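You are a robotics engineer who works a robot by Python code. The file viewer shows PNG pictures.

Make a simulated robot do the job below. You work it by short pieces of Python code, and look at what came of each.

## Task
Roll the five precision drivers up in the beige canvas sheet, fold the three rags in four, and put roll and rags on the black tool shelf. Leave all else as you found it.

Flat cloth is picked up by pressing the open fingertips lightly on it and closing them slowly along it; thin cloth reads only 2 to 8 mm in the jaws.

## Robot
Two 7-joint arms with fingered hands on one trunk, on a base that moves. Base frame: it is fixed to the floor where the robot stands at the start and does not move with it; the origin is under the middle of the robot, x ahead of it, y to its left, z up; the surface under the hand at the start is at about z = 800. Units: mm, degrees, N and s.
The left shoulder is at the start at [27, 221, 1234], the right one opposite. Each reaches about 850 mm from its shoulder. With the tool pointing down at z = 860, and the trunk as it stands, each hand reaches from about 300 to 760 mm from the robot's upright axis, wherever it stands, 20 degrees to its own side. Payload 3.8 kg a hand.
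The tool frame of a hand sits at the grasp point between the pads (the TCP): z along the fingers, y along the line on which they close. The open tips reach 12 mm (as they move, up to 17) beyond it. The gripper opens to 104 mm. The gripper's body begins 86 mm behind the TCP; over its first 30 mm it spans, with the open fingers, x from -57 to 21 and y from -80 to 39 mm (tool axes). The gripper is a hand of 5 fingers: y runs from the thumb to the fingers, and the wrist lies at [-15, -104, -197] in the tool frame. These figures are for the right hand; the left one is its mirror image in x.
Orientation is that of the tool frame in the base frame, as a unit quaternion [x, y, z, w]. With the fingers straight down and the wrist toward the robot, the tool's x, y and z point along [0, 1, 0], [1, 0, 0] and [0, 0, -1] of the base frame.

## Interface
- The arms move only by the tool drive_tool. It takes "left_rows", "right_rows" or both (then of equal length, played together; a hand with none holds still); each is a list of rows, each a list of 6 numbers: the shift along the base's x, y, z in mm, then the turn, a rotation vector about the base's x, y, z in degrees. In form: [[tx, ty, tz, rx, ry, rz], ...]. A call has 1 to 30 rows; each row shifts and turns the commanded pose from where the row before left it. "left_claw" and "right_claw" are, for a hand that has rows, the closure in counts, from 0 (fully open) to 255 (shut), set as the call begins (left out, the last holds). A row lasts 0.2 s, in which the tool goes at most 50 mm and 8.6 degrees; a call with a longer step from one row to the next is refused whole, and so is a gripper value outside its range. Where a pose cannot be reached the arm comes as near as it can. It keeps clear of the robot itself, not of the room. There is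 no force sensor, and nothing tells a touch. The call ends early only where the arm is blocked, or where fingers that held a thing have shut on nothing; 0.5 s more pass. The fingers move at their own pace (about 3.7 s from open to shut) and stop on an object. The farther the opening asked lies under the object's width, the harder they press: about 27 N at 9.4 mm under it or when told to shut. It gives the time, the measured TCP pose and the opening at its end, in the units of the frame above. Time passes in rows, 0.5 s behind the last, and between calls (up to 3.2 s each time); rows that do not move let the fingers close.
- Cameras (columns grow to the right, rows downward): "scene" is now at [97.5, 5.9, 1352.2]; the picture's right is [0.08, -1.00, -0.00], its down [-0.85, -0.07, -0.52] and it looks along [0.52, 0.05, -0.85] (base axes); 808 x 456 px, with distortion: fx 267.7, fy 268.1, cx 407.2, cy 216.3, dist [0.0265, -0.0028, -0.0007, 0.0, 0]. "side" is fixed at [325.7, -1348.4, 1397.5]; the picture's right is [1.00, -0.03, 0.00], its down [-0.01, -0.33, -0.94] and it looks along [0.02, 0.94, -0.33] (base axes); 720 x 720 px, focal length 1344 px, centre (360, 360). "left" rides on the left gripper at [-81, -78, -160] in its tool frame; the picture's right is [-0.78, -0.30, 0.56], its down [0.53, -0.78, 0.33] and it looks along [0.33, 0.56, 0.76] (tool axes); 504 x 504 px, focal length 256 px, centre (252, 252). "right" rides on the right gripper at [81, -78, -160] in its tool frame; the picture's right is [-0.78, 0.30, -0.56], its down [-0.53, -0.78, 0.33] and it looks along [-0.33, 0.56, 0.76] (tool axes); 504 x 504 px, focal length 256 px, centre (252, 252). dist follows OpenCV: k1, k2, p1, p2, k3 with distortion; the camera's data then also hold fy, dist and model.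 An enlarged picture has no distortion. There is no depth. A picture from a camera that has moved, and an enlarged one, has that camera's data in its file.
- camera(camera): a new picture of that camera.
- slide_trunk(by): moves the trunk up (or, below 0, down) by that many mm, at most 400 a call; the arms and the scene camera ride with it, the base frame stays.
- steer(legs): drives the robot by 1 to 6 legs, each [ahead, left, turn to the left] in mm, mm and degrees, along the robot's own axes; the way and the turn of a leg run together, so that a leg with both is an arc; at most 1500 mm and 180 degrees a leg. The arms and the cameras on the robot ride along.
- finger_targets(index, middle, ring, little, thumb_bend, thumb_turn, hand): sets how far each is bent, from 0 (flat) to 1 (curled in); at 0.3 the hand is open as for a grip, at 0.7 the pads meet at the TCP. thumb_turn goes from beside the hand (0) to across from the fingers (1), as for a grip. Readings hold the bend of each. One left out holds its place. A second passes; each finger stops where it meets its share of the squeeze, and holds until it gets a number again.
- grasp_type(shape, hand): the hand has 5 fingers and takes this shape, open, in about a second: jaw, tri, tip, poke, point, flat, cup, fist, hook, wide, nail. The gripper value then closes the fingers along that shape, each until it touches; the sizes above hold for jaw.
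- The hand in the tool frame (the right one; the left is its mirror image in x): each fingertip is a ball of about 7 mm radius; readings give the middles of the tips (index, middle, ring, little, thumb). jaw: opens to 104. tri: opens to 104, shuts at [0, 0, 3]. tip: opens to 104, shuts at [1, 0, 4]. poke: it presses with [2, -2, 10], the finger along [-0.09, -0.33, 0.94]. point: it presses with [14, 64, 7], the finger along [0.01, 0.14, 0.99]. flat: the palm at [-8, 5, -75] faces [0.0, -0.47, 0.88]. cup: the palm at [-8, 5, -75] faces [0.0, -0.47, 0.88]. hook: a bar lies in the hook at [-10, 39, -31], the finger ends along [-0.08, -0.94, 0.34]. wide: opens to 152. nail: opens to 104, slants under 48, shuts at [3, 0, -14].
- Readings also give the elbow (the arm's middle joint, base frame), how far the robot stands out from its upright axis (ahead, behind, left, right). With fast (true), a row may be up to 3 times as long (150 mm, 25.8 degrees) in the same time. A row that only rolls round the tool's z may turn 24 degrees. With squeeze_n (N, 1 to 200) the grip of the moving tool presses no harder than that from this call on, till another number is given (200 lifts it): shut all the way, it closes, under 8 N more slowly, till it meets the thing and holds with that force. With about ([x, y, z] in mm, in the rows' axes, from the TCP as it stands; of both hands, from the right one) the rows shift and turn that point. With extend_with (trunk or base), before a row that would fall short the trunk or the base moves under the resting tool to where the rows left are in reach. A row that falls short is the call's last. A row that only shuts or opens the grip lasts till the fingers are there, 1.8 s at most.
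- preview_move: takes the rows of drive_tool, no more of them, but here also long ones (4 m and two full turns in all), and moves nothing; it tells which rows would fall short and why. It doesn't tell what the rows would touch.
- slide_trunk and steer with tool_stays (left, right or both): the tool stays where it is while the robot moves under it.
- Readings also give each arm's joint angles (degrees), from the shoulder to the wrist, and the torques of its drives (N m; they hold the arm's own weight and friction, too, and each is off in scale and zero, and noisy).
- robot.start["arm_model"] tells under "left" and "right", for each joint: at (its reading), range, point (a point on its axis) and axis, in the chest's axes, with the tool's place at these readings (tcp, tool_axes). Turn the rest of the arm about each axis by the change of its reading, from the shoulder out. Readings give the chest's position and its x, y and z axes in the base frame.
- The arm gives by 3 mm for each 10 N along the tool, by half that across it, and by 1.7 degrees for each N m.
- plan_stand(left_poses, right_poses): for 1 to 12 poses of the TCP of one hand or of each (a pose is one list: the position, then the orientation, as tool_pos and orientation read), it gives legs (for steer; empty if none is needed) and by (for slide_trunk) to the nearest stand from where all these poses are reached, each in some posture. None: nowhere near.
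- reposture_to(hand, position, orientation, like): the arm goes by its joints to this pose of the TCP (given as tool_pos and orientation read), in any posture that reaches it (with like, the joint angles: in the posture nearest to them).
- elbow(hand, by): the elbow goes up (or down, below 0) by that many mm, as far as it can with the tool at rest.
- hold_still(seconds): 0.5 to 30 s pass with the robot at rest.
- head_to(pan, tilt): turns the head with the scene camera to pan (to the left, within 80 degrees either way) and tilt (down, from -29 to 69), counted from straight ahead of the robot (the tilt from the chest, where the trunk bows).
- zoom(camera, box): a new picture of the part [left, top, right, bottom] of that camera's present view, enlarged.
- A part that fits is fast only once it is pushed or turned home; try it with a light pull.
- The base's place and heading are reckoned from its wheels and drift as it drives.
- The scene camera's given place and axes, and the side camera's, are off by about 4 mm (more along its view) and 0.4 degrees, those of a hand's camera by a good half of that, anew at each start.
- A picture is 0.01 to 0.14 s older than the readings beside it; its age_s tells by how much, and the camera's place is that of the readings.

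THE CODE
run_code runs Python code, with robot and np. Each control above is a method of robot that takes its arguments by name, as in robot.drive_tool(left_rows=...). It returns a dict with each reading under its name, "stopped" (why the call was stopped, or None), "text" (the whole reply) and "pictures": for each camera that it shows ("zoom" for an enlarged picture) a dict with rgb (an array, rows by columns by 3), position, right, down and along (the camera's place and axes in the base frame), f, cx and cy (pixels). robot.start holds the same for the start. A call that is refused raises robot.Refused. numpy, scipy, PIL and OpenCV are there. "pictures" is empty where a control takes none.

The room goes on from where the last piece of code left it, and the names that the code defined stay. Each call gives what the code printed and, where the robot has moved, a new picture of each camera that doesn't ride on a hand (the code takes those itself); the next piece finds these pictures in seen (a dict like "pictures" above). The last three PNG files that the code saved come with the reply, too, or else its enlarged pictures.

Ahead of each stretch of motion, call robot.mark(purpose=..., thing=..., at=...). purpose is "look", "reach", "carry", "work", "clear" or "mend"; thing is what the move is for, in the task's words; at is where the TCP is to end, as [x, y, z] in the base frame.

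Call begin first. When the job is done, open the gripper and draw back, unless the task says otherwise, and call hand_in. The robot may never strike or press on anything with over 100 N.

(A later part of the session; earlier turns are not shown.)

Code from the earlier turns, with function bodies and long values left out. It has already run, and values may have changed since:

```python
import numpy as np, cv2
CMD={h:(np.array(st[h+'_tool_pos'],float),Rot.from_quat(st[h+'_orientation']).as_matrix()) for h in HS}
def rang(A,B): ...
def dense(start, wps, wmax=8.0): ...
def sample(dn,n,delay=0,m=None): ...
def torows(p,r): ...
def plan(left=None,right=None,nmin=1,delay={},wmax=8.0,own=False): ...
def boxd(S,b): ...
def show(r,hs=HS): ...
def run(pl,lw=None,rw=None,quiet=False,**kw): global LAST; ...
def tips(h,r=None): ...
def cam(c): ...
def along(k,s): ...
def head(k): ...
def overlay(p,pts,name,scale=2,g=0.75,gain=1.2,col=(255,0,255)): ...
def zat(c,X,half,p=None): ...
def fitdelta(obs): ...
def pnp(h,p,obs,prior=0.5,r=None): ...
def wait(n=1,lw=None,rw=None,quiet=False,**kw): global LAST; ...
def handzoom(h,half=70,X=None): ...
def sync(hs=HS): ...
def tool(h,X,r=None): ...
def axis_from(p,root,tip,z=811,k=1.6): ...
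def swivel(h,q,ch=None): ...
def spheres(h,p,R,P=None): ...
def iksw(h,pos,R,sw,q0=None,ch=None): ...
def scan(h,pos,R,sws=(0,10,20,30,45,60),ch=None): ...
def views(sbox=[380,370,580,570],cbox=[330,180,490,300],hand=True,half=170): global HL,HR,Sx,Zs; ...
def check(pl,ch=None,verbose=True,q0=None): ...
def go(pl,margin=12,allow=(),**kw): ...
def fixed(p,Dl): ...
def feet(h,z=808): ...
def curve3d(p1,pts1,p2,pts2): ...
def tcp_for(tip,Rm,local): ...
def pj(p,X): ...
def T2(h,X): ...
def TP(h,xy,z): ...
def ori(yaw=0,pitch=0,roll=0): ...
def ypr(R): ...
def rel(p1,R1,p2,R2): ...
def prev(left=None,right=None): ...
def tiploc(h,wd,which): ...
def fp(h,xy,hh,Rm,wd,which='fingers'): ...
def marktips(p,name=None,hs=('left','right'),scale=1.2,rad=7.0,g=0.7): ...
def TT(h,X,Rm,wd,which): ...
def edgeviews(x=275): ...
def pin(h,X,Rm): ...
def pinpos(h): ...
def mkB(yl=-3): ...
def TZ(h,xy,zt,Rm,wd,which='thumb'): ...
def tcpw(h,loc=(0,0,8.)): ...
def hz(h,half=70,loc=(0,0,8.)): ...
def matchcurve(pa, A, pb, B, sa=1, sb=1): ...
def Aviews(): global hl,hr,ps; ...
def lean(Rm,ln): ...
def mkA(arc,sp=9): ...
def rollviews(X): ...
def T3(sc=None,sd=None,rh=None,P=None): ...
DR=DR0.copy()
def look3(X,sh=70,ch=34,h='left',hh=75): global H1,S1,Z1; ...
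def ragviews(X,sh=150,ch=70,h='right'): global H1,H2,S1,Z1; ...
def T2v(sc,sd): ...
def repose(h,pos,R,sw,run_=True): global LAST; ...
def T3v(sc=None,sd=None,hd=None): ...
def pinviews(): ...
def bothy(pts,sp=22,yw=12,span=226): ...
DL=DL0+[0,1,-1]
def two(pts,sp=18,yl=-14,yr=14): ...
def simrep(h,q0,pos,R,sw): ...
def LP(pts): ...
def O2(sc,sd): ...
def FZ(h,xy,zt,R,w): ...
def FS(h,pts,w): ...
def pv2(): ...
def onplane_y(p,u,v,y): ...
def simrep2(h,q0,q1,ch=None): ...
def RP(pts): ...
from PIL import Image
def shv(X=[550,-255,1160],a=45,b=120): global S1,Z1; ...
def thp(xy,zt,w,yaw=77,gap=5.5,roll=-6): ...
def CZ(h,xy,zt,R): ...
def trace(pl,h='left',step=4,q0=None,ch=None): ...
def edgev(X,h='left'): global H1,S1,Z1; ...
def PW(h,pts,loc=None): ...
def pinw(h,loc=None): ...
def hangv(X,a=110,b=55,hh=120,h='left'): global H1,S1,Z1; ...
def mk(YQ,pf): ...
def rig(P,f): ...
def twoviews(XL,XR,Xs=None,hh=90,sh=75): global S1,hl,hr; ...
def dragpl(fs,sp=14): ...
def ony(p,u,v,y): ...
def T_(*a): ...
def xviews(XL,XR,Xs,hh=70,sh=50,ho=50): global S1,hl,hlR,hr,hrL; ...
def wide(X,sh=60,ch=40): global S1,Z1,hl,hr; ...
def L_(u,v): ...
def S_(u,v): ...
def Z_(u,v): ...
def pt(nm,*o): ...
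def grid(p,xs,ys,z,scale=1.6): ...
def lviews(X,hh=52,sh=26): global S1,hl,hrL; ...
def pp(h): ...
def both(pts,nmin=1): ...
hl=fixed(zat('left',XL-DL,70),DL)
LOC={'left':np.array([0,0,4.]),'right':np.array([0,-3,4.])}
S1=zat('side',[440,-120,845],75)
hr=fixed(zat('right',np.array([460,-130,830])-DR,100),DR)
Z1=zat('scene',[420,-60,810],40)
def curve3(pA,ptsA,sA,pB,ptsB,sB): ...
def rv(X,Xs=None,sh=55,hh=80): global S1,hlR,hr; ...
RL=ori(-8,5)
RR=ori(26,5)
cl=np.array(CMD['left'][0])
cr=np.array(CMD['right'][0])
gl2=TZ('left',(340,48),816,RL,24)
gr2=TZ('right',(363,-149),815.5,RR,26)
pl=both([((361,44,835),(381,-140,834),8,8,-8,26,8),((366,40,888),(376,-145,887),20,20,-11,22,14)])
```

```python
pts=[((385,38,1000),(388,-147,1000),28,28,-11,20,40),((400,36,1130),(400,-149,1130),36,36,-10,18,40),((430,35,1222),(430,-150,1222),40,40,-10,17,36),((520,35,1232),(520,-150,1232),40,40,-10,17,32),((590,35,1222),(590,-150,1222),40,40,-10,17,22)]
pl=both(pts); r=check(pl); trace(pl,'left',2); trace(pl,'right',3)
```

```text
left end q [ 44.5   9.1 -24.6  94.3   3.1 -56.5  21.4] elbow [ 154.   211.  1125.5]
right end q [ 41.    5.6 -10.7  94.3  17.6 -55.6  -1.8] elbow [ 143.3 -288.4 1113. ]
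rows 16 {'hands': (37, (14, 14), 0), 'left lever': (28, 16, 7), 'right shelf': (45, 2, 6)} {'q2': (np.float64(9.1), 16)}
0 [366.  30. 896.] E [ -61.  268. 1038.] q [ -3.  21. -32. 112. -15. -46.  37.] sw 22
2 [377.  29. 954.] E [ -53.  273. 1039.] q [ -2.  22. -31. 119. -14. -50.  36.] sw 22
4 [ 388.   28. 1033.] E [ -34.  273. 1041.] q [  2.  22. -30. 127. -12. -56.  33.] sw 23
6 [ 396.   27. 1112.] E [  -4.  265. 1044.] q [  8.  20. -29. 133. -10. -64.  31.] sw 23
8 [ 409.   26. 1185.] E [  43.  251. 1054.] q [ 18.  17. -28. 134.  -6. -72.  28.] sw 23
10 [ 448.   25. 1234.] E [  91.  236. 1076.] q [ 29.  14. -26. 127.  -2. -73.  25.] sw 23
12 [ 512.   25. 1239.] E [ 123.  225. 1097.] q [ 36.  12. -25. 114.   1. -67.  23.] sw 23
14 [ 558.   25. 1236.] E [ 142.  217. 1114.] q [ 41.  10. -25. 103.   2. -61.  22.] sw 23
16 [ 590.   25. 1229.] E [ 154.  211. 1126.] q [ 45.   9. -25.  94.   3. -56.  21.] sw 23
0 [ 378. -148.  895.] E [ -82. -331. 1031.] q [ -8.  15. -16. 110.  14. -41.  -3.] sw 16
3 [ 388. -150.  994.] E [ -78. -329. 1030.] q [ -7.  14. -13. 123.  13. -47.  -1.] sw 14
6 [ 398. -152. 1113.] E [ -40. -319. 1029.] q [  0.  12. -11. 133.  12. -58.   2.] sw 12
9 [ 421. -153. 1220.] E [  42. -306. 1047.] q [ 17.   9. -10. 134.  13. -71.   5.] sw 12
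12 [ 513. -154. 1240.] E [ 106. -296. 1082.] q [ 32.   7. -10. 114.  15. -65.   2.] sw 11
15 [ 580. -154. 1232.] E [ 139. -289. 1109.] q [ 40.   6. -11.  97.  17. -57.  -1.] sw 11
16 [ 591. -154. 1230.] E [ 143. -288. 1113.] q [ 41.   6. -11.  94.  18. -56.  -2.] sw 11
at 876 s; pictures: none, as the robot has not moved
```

```python
robot.mark(purpose='carry',thing='roll of canvas with the drivers',at=[560,-154,1180])
pts=[((385,38,990),(388,-147,990),27,27,-9,21,36),((398,36,1090),(398,-149,1090),33,33,-7,20,36)]
pl=both(pts)
go(pl,allow=('left table','right table','right limit'))
pts=[((408,35,1170),(408,-150,1170),37,37,-7,20,36),((435,35,1226),(435,-150,1226),39,39,-7,20,32),((520,35,1236),(520,-150,1236),40,40,-8,19,32),((590,35,1228),(590,-150,1228),40,40,-8,19,22)]
pl=both(pts); r=check(pl); trace(pl,'left',2)
marktips(zat('side',[398,-100,1075],60),'c.png',hs=());
```

```text
left end q [  7.3  17.3 -30.  130.6 -15.  -65.1  32. ] elbow [  -8.3  250.  1038.2]
right end q [  0.2  13.7 -11.1 131.6  14.8 -57.2   1.7] elbow [ -41.1 -328.7 1031.2]
rows 7 {'hands': (34, (14, 14), 7), 'right shelf': (40, 2, 7)} {'q2': (np.float64(17.3), 7)}
t 877.4 stopped None chest [-106.1, -44.1, 1316.7]
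left [ 398.1   25.7 1095.6] err [ 0.2 -0.5 -1.9] 0.5 w 6.5 elbow [-8.9, 249.8, 1038.0] q [7.2, 17.3, -30.2, 130.4, -15.5, -65.0, 31.9] tq [7.53, -0.19, 2.45, 6.38, -0.63, 1.07, 0.02]
    tips [[-6.0, 10.7, 4.1], [11.0, 9.0, 2.3], [26.6, 4.8, 1.5], [43.1, 7.5, -11.6], [-2.1, -5.0, 0.8]]
right [ 398.1 -153.  1097.2] err [-0.9 -0.4 -0.8] 0.4 w 3.9 elbow [-42.1, -328.1, 1031.0] q [-0.1, 13.5, -10.8, 131.8, 15.4, -57.3, 1.1] tq [9.25, 0.75, 3.06, 6.97, 0.19, 1.43, 0.0]
    tips [[5.1, 10.3, 3.9], [-11.6, 8.0, 3.0], [-26.8, 3.3, 0.5], [-42.9, 4.9, -11.8], [0.7, -4.6, 0.5]]
left end q [ 44.5   6.6 -23.3  94.4  -0.4 -58.3  21.3] elbow [ 155.1  198.4 1124.5]
right end q [ 42.2   7.  -10.9  93.8  21.3 -55.9  -3.2] elbow [ 147.3 -295.8 1117.6]
rows 12 {'hands': (34, (14, 14), 0), 'left lever': (42, 16, 2), 'right shelf': (42, 2, 1), 'right back': (44, 2, 12)} {'q2': (np.float64(6.6), 12)}
0 [ 398.   26. 1098.] E [  -8.  250. 1038.] q [  7.  17. -30. 131. -15. -65.  32.] sw 20
2 [ 402.   25. 1147.] E [  18.  241. 1043.] q [ 13.  16. -29. 133. -13. -70.  29.] sw 20
4 [ 417.   25. 1207.] E [  62.  226. 1057.] q [ 22.  12. -28. 133.  -9. -77.  26.] sw 20
6 [ 461.   25. 1239.] E [ 101.  216. 1078.] q [ 30.  10. -25. 124.  -5. -75.  24.] sw 20
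8 [ 519.   25. 1243.] E [ 127.  210. 1098.] q [ 37.   9. -24. 112.  -2. -68.  22.] sw 21
10 [ 560.   25. 1241.] E [ 144.  203. 1113.] q [ 41.   8. -23. 102.  -1. -63.  22.] sw 20
12 [ 590.   25. 1235.] E [ 155.  198. 1124.] q [ 44.   7. -23.  94.  -0. -58.  21.] sw 20
at 878 s; pictures: scene, side, c.png
```

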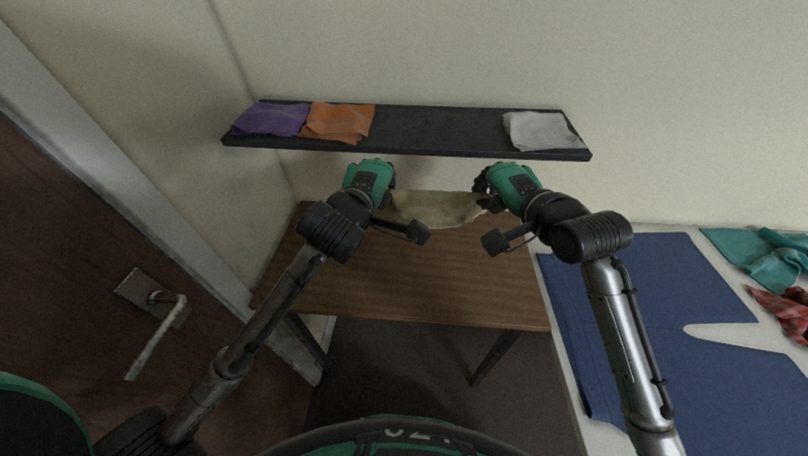

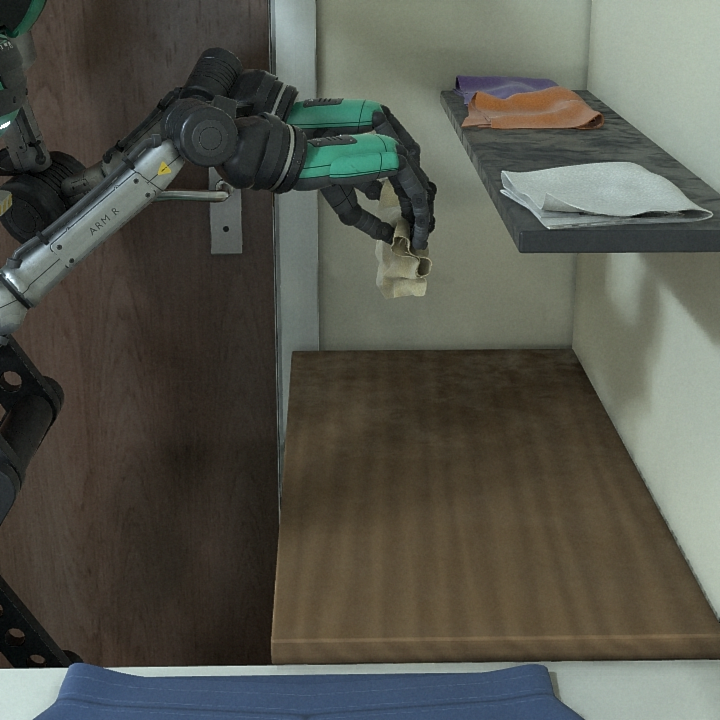

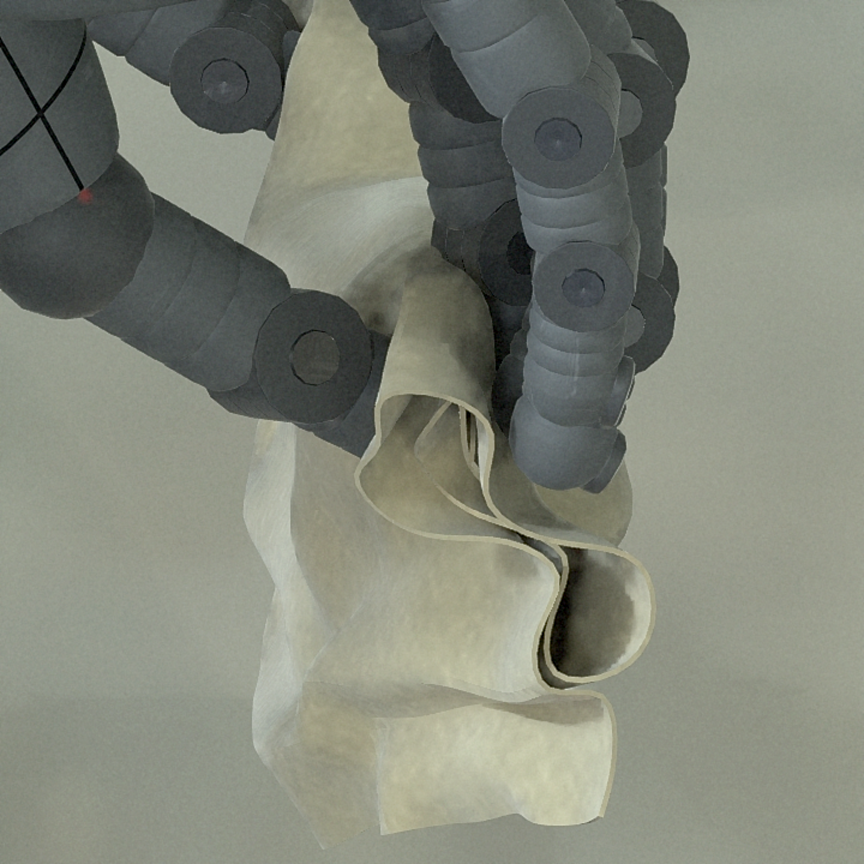

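```python
pts=[((406,35,1175),(406,-150,1175),37,37,-7,20,36),((432,35,1238),(432,-150,1238),39,39,-7,20,30),((510,35,1246),(510,-150,1246),40,40,-8,19,30),((585,35,1242),(585,-150,1242),40,40,-8,19,22),((606,35,1226),(606,-150,1226),40,40,-8,19,12)]
pl=both(pts)
go(pl,allow=('left table','right table','right limit'))
def shw(X,sh=70,ch=75):
    global hl,hr,S1,Z1
    hl=fixed(zat('left',np.array(X)+[0,45,0]-DL,135),DL); hr=fixed(zat('right',np.array(X)-[0,45,0]-DR,135),DR)
    Image.fromarray(np.hstack([marktips(hl,hs=(),scale=1.6),marktips(hr,hs=(),scale=1.6)])).save('a.png')
    Z1=zat('scene',X,ch); marktips(Z1,'b.png',hs=(),scale=1.6)
    S1=zat('side',np.array(X)-[0,60,0],sh); marktips(S1,'c.png',hs=())
shw([600,-58,1190])
```

```text
left end q [ 46.3   5.6 -23.   90.   -0.1 -55.9  20.7] elbow [ 161.4  193.9 1131.5]
right end q [ 44.4   6.5 -11.   89.2  21.9 -53.8  -4.4] elbow [ 154.9 -293.2 1125.8]
rows 14 {'hands': (34, (14, 14), 0), 'left lever': (42, 16, 2), 'right shelf': (42, 2, 1), 'right back': (28, 2, 14), 'left back': (37, 1, 14)} {'q2': (np.float64(5.6), 14)}
t 881.3 stopped None chest [-106.2, -43.9, 1317.0]
left [ 605.9   24.7 1231.2] err [ 0.3 -0.6 -2.1] 0.2 w 6.5 elbow [169.0, 231.1, 1149.9] q [50.4, 13.7, -32.1, 89.8, 3.1, -55.4, 30.8] tq [16.04, 0.39, 4.7, 5.88, -0.54, 0.92, -0.06]
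    tips [[-6.0, 10.7, 4.1], [11.0, 9.0, 2.3], [26.6, 4.8, 1.5], [43.1, 7.5, -11.6], [-2.1, -5.0, 0.8]]
right [ 605.9 -153.8 1232.9] err [-0.8 -0.2 -0.9] 0.5 w 3.8 elbow [155.8, -320.2, 1134.0] q [45.7, 12.4, -16.6, 89.3, 24.7, -51.9, 1.2] tq [16.97, -0.15, 4.5, 6.66, 0.03, 1.39, 0.13]
    tips [[4.7, 10.0, 4.3], [-11.6, 8.0, 3.0], [-26.8, 3.3, 0.5], [-42.9, 4.9, -11.8], [0.7, -4.6, 0.5]]
at 881 s; pictures: scene, side, a.png, b.png, c.png
```

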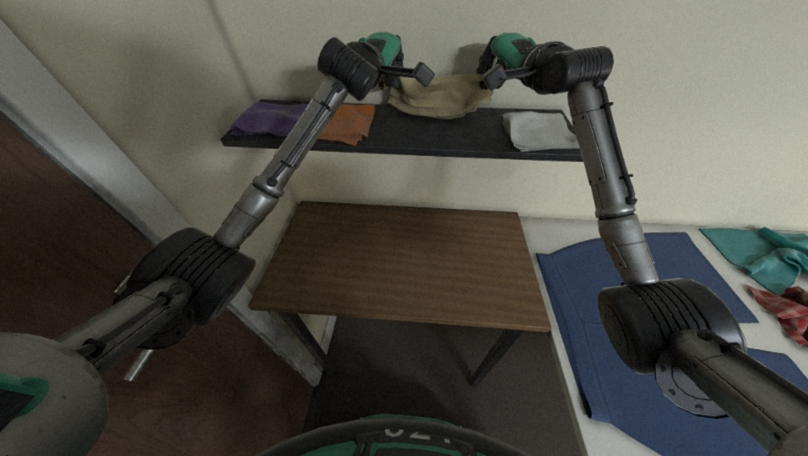

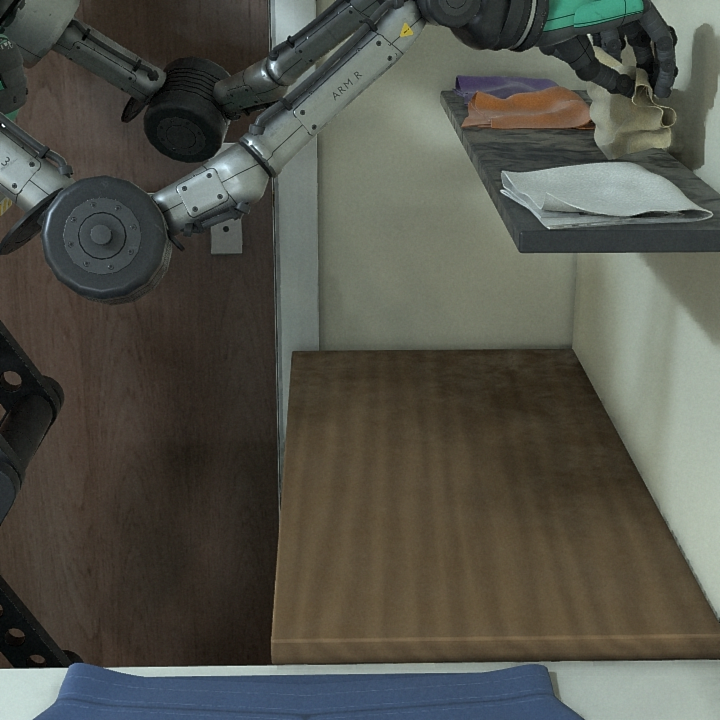

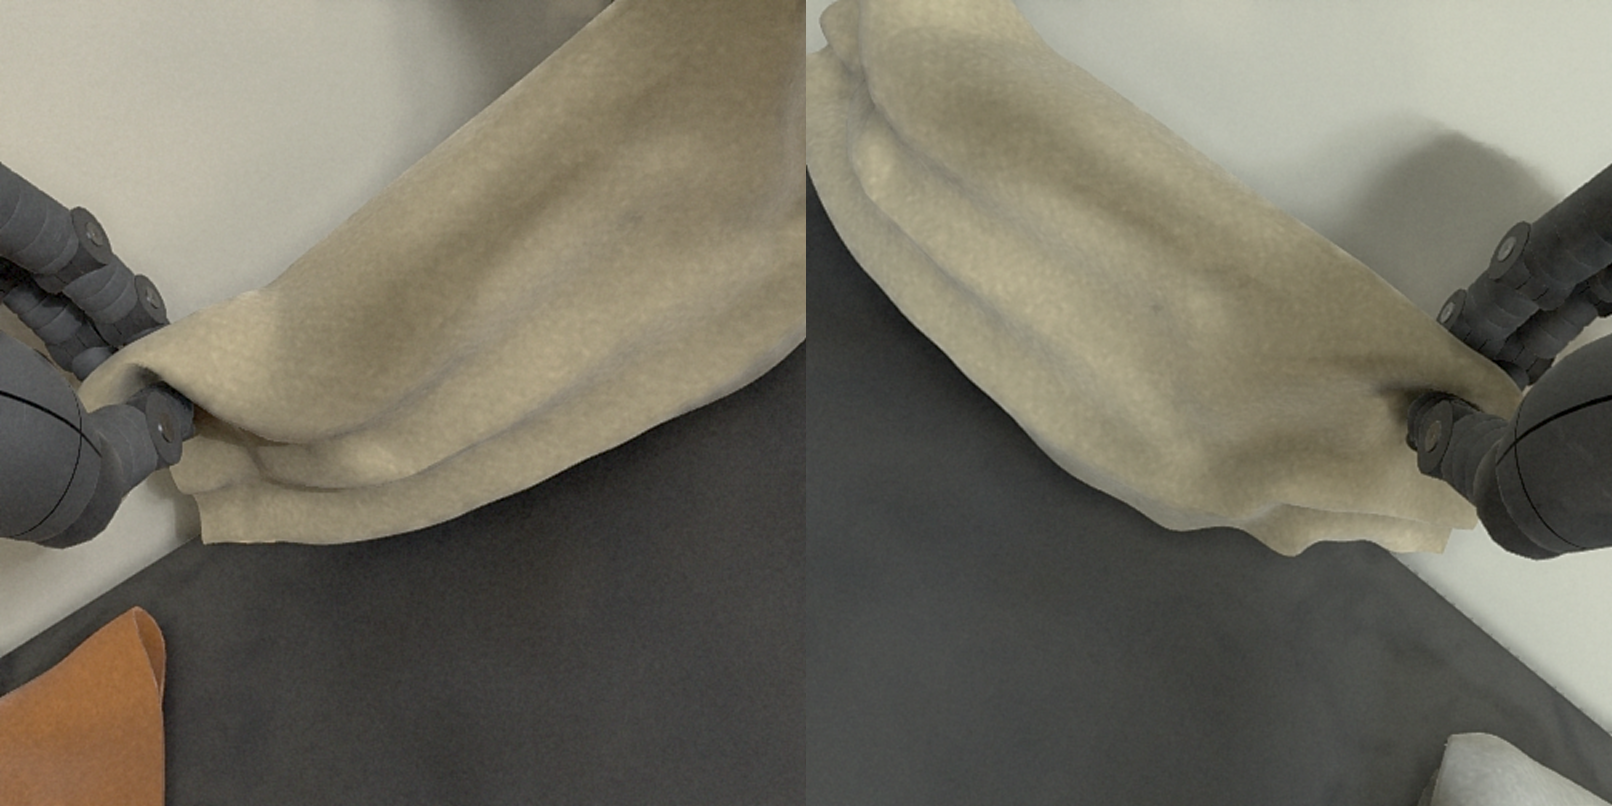

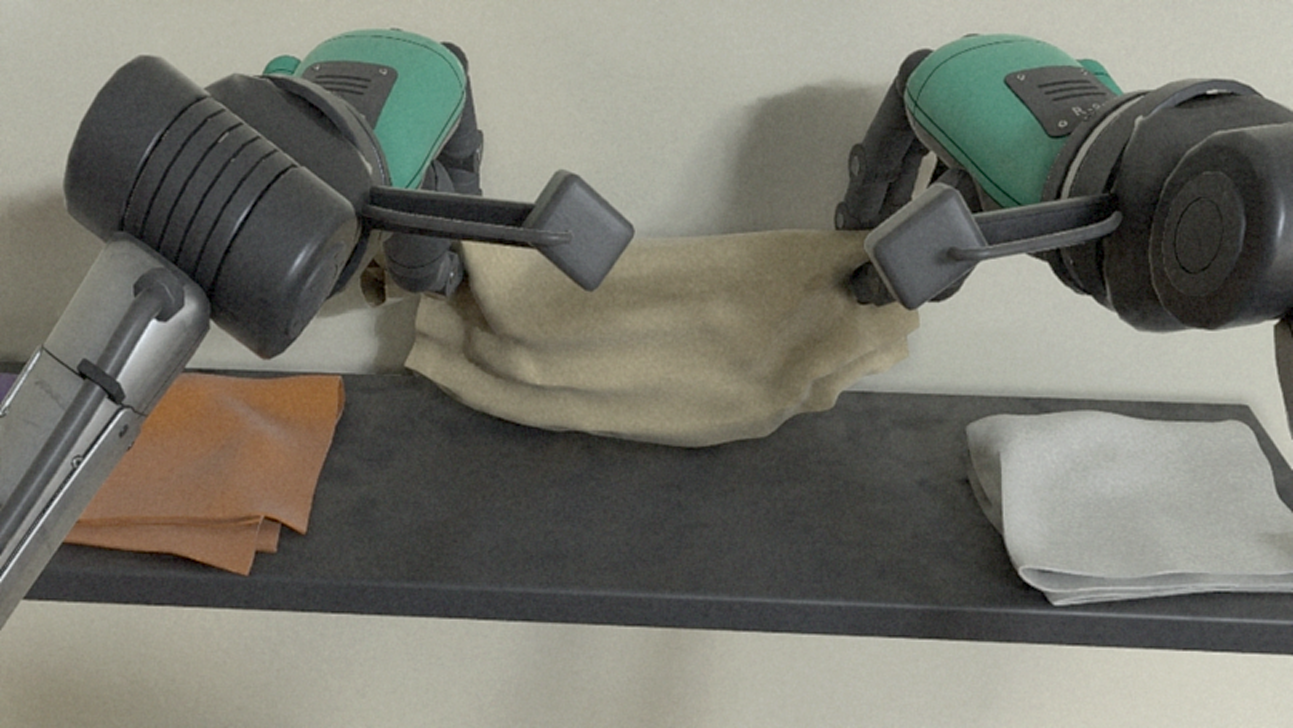

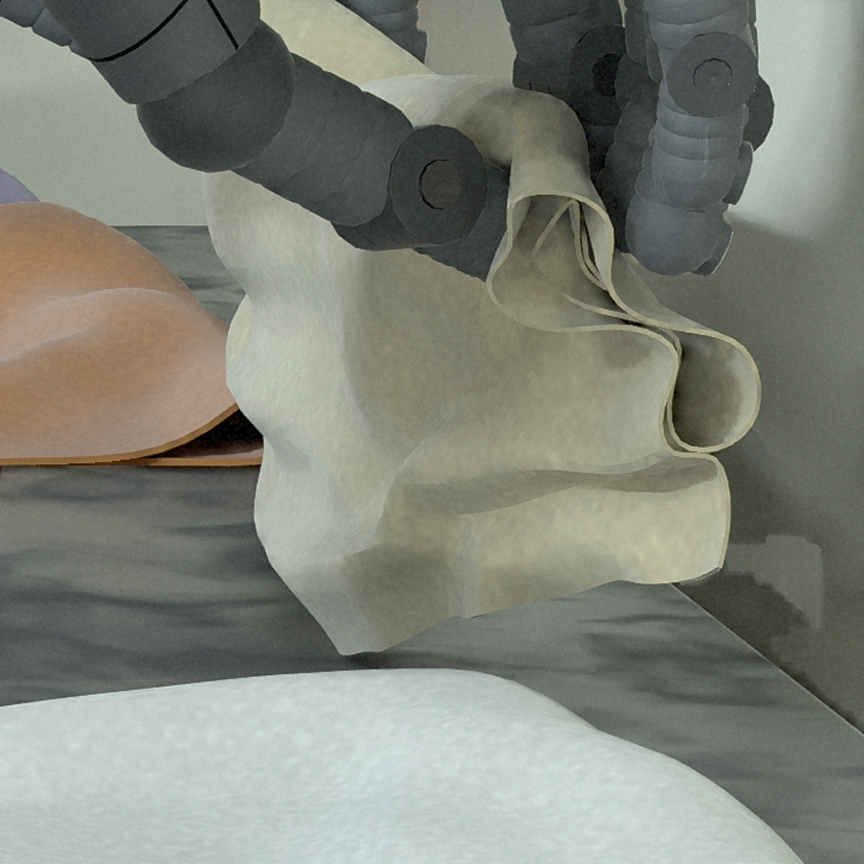

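```python
pts=[((598,35,1211),(598,-150,1210),37,37,-9,19,8),((583,35,1193),(583,-150,1192),33,33,-10,19,8)]
pl=both(pts)
go(pl,allow=('left table','right table','right limit','left shelf','right shelf'))
shw([583,-58,1170])
```

```text
left end q [ 48.6  15.6 -32.4  92.9   9.4 -61.   28. ] elbow [ 162.4  240.3 1143.5]
right end q [ 43.3  13.2 -17.4  92.4  23.7 -58.7   3.3] elbow [ 147.4 -323.3 1124.5]
rows 7 {'hands': (38, (14, 14), 0), 'left back': (38, 1, 1), 'right back': (29, 2, 1)} {'q2': (np.float64(13.8), 0)}
t 883.2 stopped None chest [-106.2, -43.8, 1317.0]
left [ 582.8   25.7 1197.5] err [-0.1  0.4 -3. ] 0.3 w 6.5 elbow [160.9, 239.9, 1141.9] q [48.2, 15.5, -32.3, 92.9, 9.0, -61.0, 27.9] tq [16.18, -0.56, 4.96, 5.2, -0.4, 0.91, 0.02]
    tips [[-6.0, 10.7, 4.1], [11.0, 9.0, 2.3], [26.6, 4.8, 1.5], [43.1, 7.5, -11.6], [-2.1, -5.0, 0.8]]
right [ 582.7 -154.1 1198.8] err [-1.3 -0.6 -1.2] 0.2 w 3.8 elbow [146.2, -324.0, 1124.0] q [43.1, 13.3, -17.4, 92.7, 23.8, -59.0, 3.3] tq [16.93, -0.37, 4.6, 6.22, 0.12, 1.27, 0.11]
    tips [[4.7, 10.0, 4.3], [-11.6, 8.0, 3.0], [-26.8, 3.3, 0.5], [-42.9, 4.9, -11.8], [0.7, -4.6, 0.5]]
at 883 s; pictures: scene, side, a.png, b.png, c.png
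```

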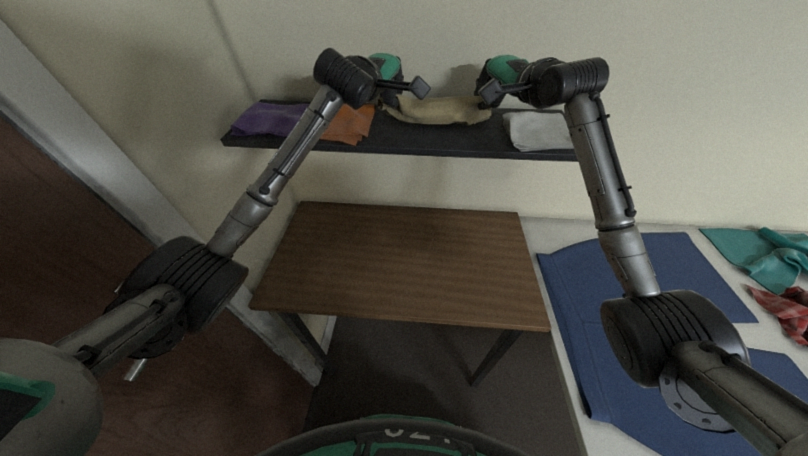

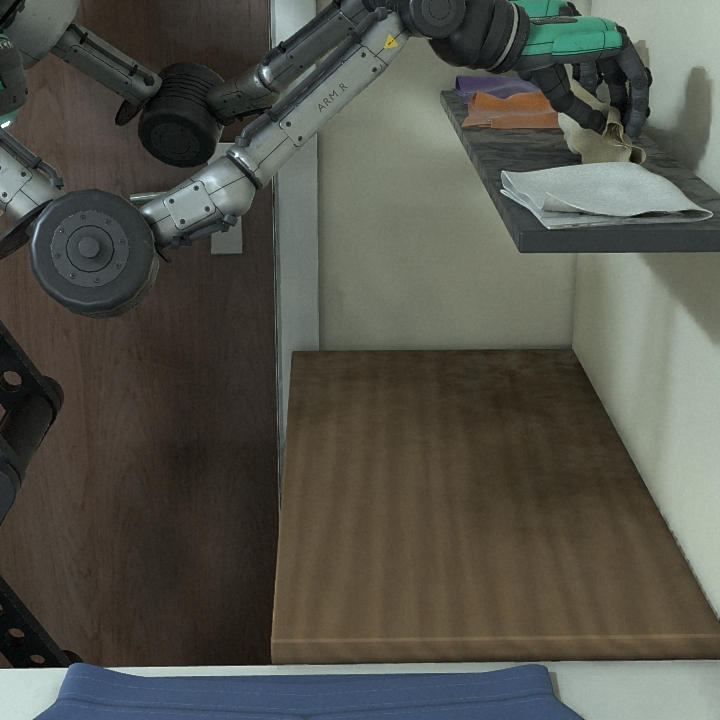

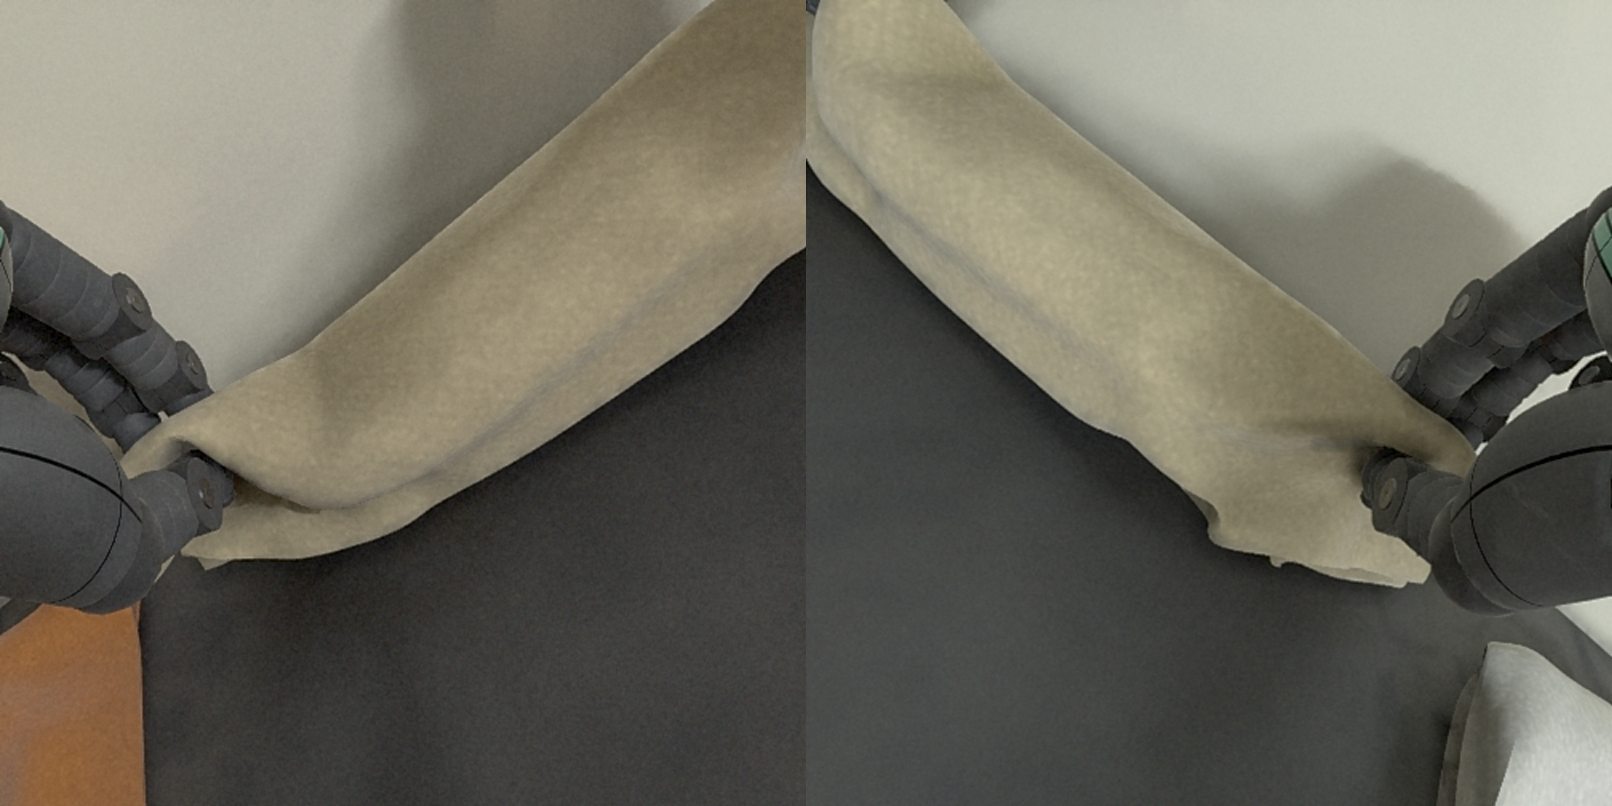

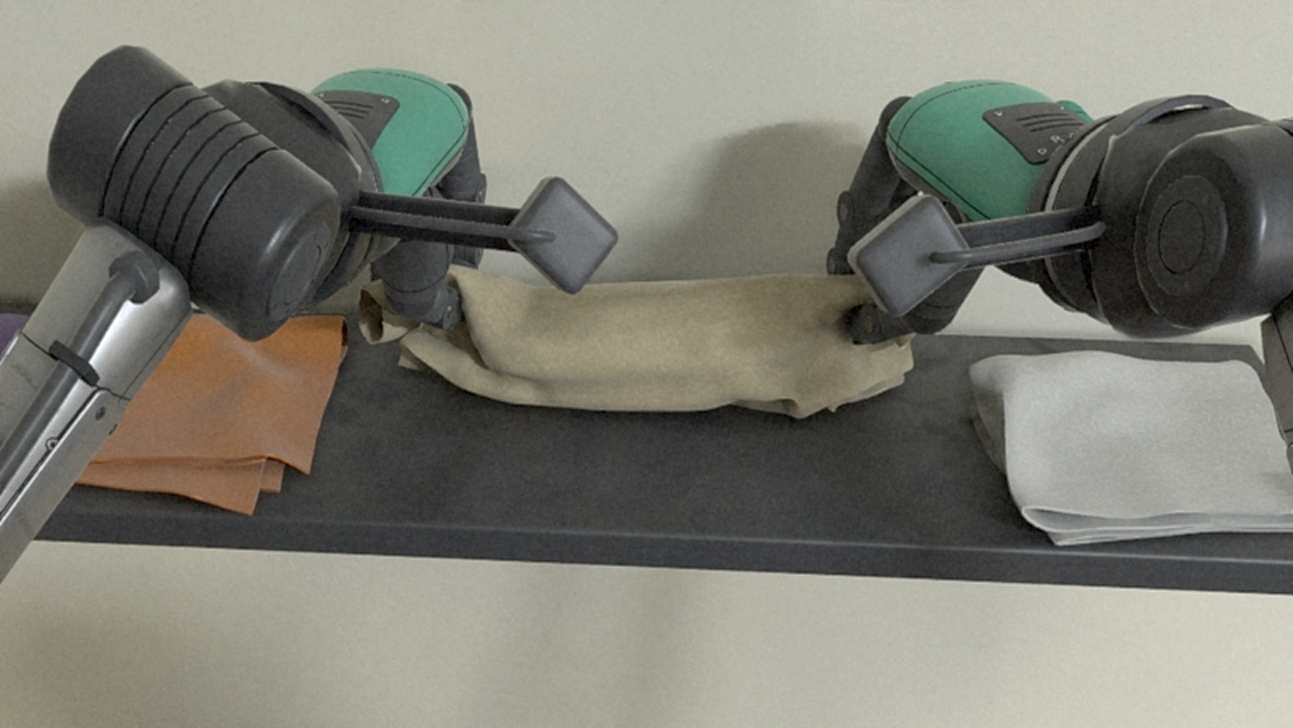

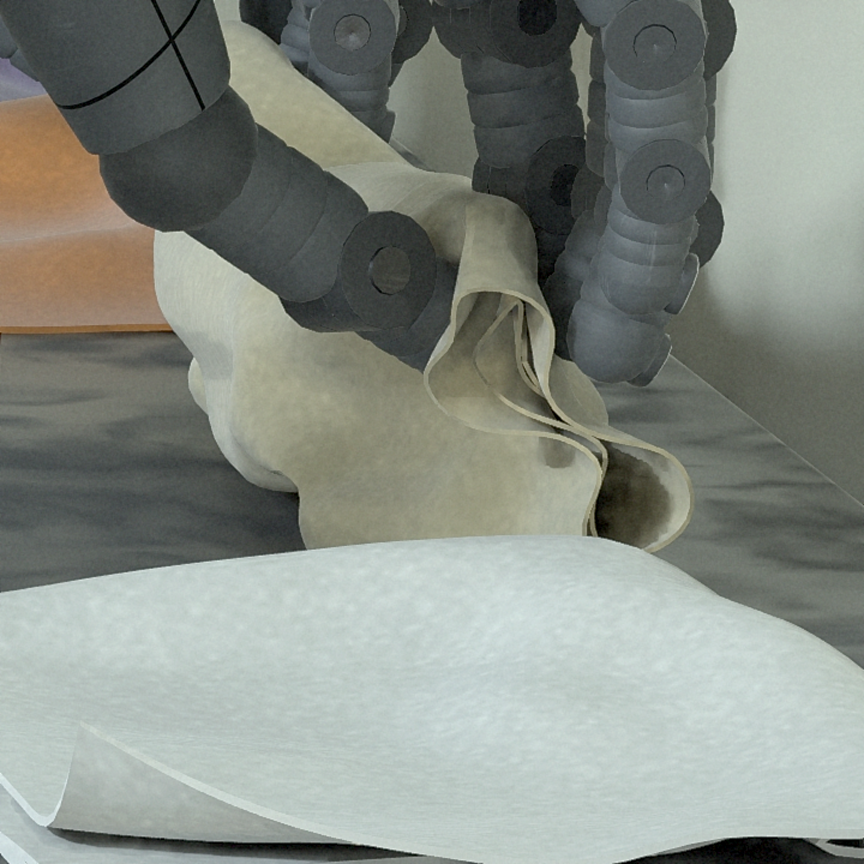

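```python
pts=[((570,35,1180),(570,-150,1179),31,31,-10,19,6),((561,35,1172),(561,-150,1170),30,30,-10,19,5)]
pl=both(pts)
go(pl,allow=('left table','right table','right limit','left shelf','right shelf'))
shw([565,-58,1165])
print(tips('right')+DR);print(tips('left')+DL)
```

```text
left end q [ 45.4  16.7 -32.5  97.    9.6 -64.5  28.5] elbow [ 151.6  245.6 1132. ]
right end q [ 39.7  14.2 -17.7  96.8  23.  -61.9   4.7] elbow [ 134.1 -328.3 1112.2]
rows 7 {'hands': (37, (14, 14), 7), 'left shelf': (32, 13, 7), 'right shelf': (31, 13, 7)} {'q2': (np.float64(15.5), 0)}
t 884.8 stopped None chest [-106.2, -43.9, 1317.0]
left [ 560.5   25.1 1177. ] err [-0.5 -0.2 -2.6] 0.4 w 6.5 elbow [148.9, 245.0, 1130.1] q [44.8, 16.6, -32.4, 97.3, 8.9, -64.2, 28.8] tq [14.79, 0.6, 4.66, 5.76, -0.47, 0.94, 0.0]
    tips [[-6.0, 10.7, 4.1], [11.0, 9.0, 2.3], [26.6, 4.8, 1.5], [43.1, 7.5, -11.6], [-2.1, -5.0, 0.8]]
right [ 561.1 -153.3 1176.8] err [-1.   0.2 -1.3] 0.2 w 3.8 elbow [133.0, -329.0, 1112.0] q [39.4, 14.3, -17.7, 97.0, 23.1, -61.8, 4.8] tq [15.54, 0.91, 4.96, 6.45, 0.03, 1.27, 0.08]
    tips [[4.7, 10.0, 4.3], [-11.6, 8.0, 3.0], [-26.8, 3.3, 0.5], [-42.9, 4.9, -11.8], [0.7, -4.6, 0.5]]
[[ 567.3 -142.3 1172.6]
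 [ 570.3 -158.5 1172.7]
 [ 570.3 -174.6 1172.4]
 [ 571.  -191.4 1183.8]
 [ 554.8 -150.8 1168.6]]
[[ 569.1   27.3 1173.9]
 [ 569.7   44.4 1174.5]
 [ 568.3   60.5 1173.1]
 [ 566.9   77.5 1185.8]
 [ 554.8   33.7 1168.8]]
at 885 s; pictures: scene, side, a.png, b.png, c.png
```

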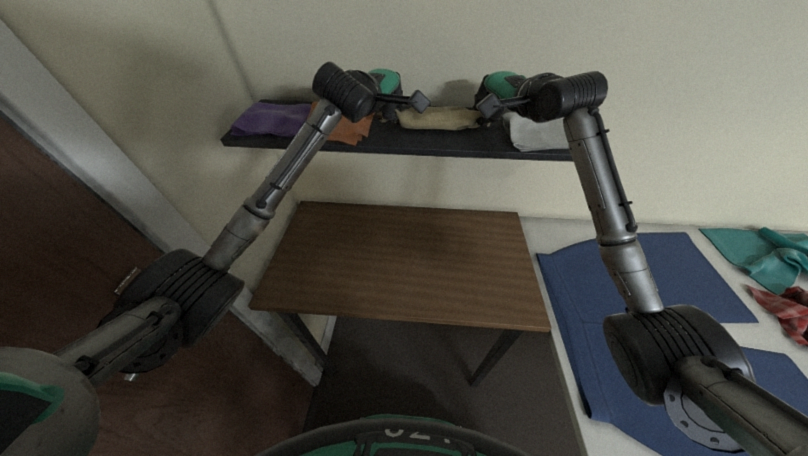

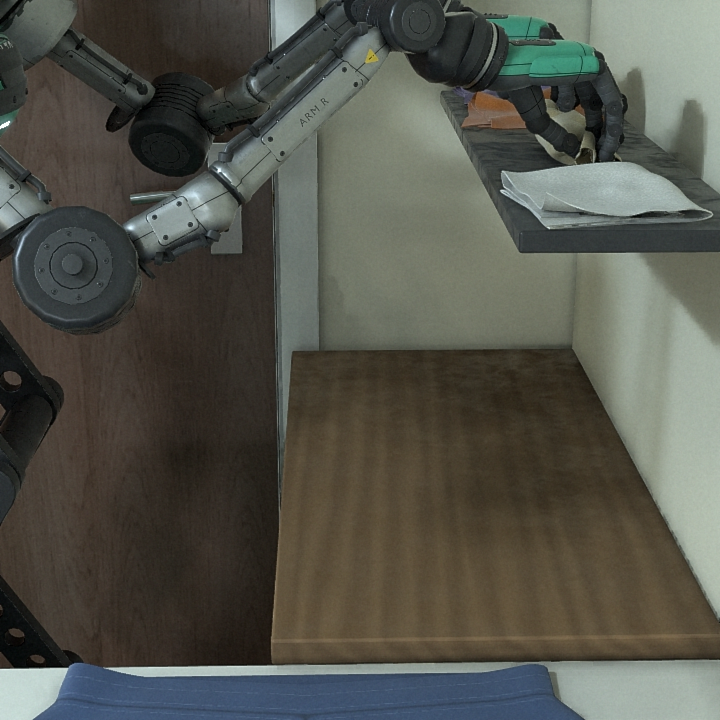

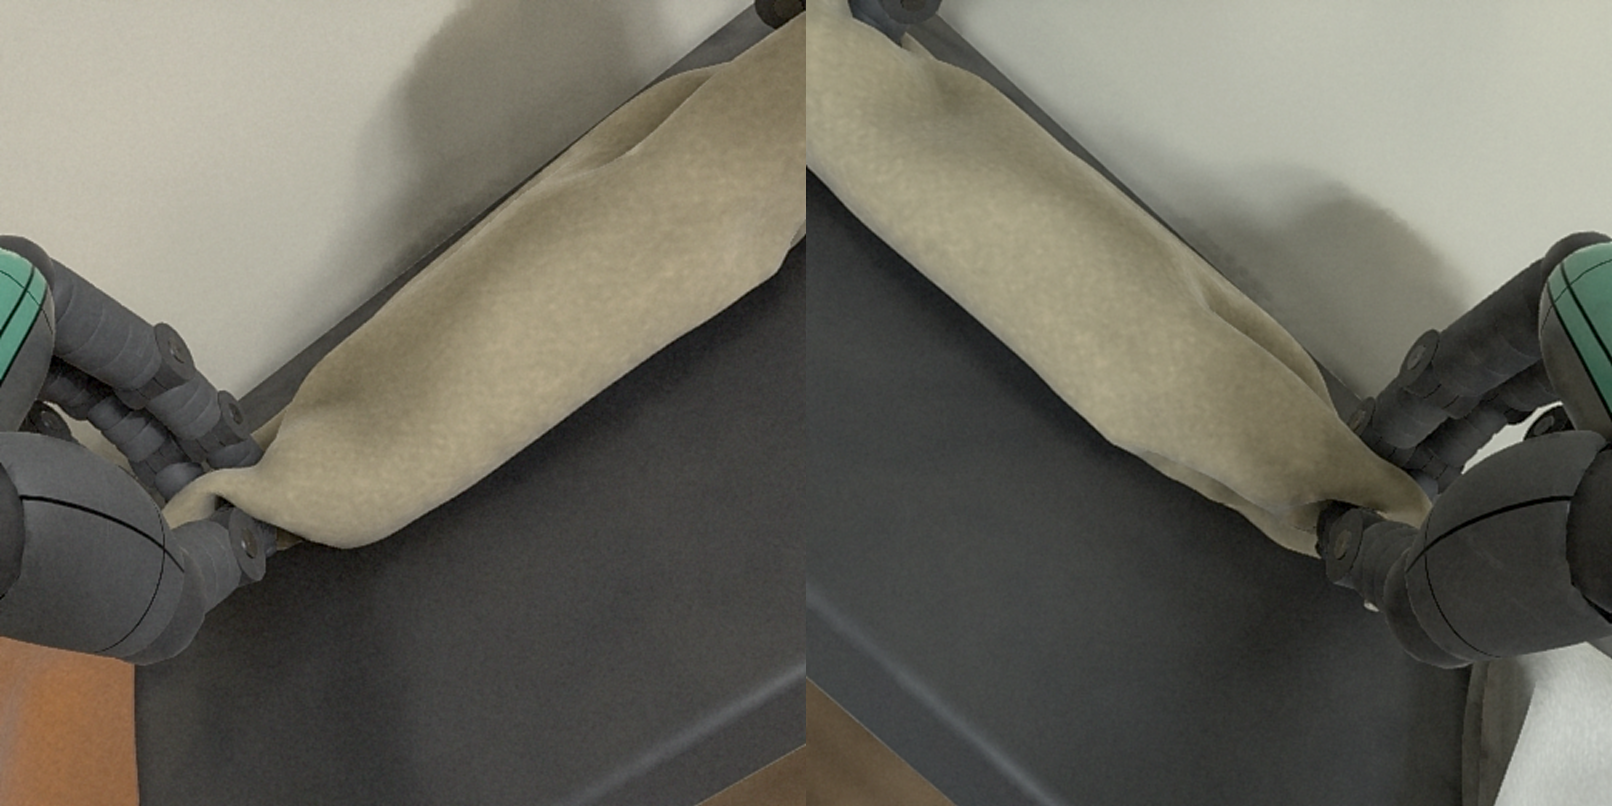

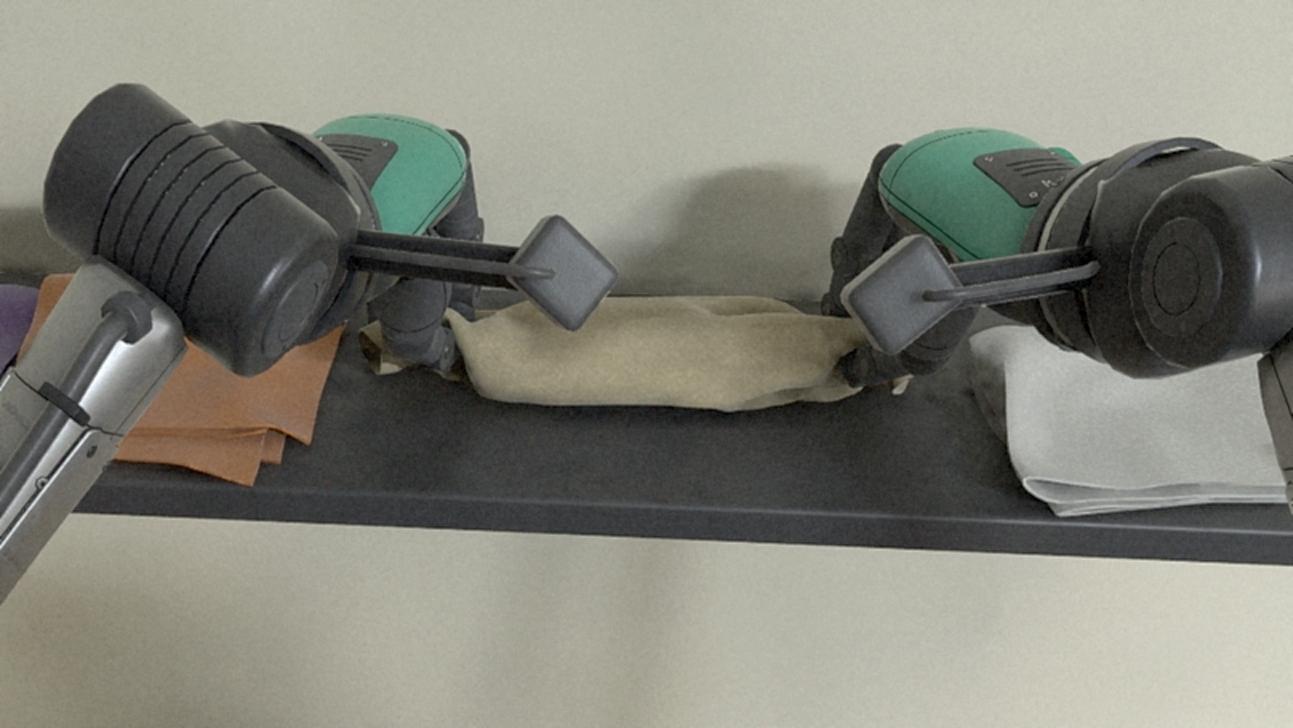

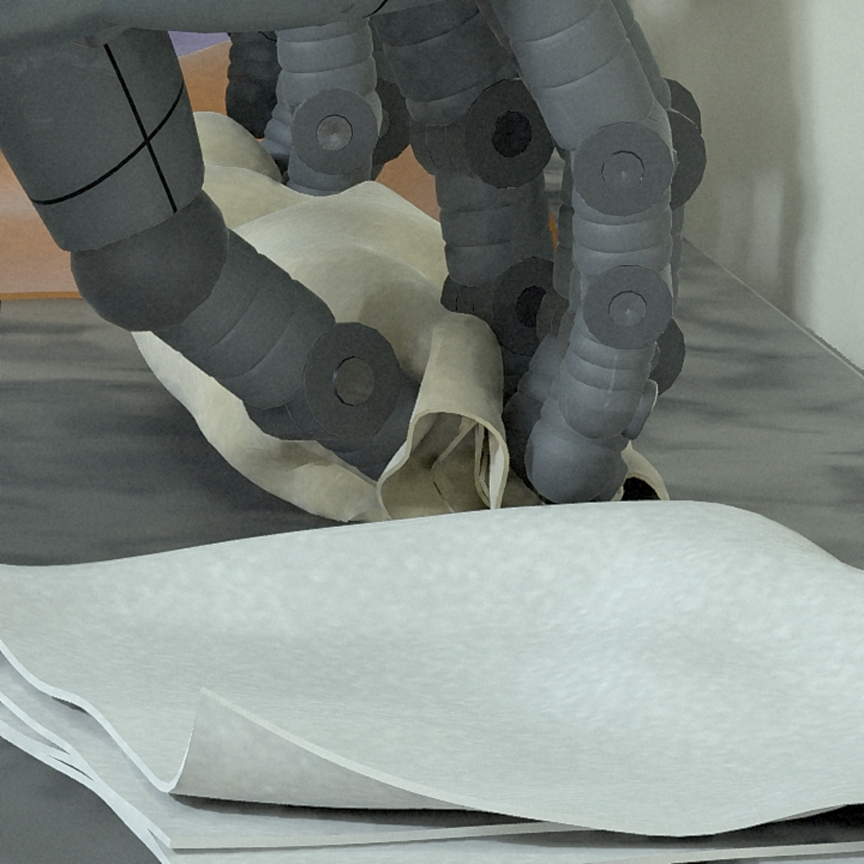

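```python
robot.mark(purpose='clear',thing='roll of canvas with the drivers',at=[500,-160,1240])
RL=ori(-10,28);RR=ori(19,28)
gl=TZ('left',(535,37),1175,RL,46);gr=TZ('right',(536,-157),1174,RR,46)
print(gl-CMD['left'][0],gr-CMD['right'][0])
pl=plan(left=[(gl,RL,2)],right=[(gr,RR,2)],nmin=8)
go(pl,lw=46,rw=46,allow=('left table','right table','right limit','left shelf','right shelf'))
pl=plan(left=[(gl+[-6,2,22],ori(-10,30),9),(gl+[-30,8,55],ori(-10,32),18)],right=[(gr+[-6,-2,22],ori(19,30),9),(gr+[-30,-8,55],ori(18,32),18)])
go(pl,allow=('left table','right table','right limit','left shelf','right shelf'))
shw([565,-58,1165])
```

```text
[ 1.2 -2.8 12.5] [ 1.1  2.  13. ]
left end q [ 48.3  15.4 -32.2  95.5  11.5 -67.9  27.3] elbow [ 161.6  239.4 1142.2]
right end q [ 42.9  13.7 -18.1  95.4  23.5 -65.6   5.1] elbow [ 145.7 -325.5 1123.4]
rows 8 {'hands': (30, (14, 14), 8), 'left shelf': (33, 13, 1), 'right shelf': (32, 13, 1)} {'q2': (np.float64(15.4), 8)}
t 886.7 stopped None chest [-106.2, -43.8, 1317.1]
left [ 562.2   22.2 1189.8] err [-0.  -0.3 -2.3] 0.2 w 44.5 elbow [160.0, 239.0, 1141.0] q [48.0, 15.4, -32.2, 95.5, 11.0, -67.7, 27.5] tq [15.38, -0.14, 4.53, 5.14, -0.31, 0.87, -0.08]
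    tips [[-7.1, 30.2, 4.1], [10.7, 30.1, 4.0], [28.1, 30.1, 0.0], [43.0, 32.4, -11.5], [0.6, -31.0, 3.1]]
right [ 562.3 -151.8 1190.1] err [-0.9 -0.3 -1. ] 0.2 w 44.9 elbow [145.1, -325.7, 1123.0] q [42.7, 13.7, -18.0, 95.6, 23.6, -65.8, 5.2] tq [15.87, -0.42, 4.48, 5.38, 0.14, 1.16, 0.06]
    tips [[6.0, 30.3, 4.0], [-11.1, 30.8, 4.3], [-27.1, 31.0, 0.7], [-41.5, 31.0, -12.7], [0.6, -30.5, 3.0]]
left end q [ 48.7  17.5 -30.  105.2  12.  -73.6  27.8] elbow [ 161.3  250.8 1146.3]
right end q [ 42.8  15.1 -15.8 105.3  23.  -71.2   8. ] elbow [ 144.4 -333.7 1124.9]
rows 6 {'hands': (30, (14, 14), 0)} {'q2': (np.float64(15.4), 0)}
t 888.4 stopped None chest [-106.2, -43.9, 1317.0]
left [ 532.3   30.2 1244.3] err [ 0.1 -0.3 -2.8] 0.3 w 44.5 elbow [159.9, 249.9, 1144.0] q [48.3, 17.4, -30.0, 105.3, 11.2, -73.5, 27.9] tq [14.09, 0.54, 4.71, 4.75, -0.35, 0.87, -0.08]
    tips [[-7.1, 30.2, 4.1], [10.7, 30.1, 4.0], [28.1, 30.1, 0.0], [43.0, 32.4, -11.5], [0.6, -31.0, 3.1]]
right [ 532.6 -160.  1245.1] err [-0.6 -0.5 -1. ] 0.3 w 44.9 elbow [142.8, -335.0, 1124.2] q [42.6, 15.4, -15.8, 105.5, 23.5, -71.0, 7.8] tq [15.66, 0.63, 4.65, 4.77, 0.1, 1.22, -0.01]
    tips [[6.0, 30.3, 4.0], [-11.1, 30.8, 4.3], [-27.1, 31.0, 0.7], [-41.5, 31.0, -12.7], [0.6, -30.5, 3.0]]
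at 888 s; pictures: scene, side, a.png, b.png, c.png
```

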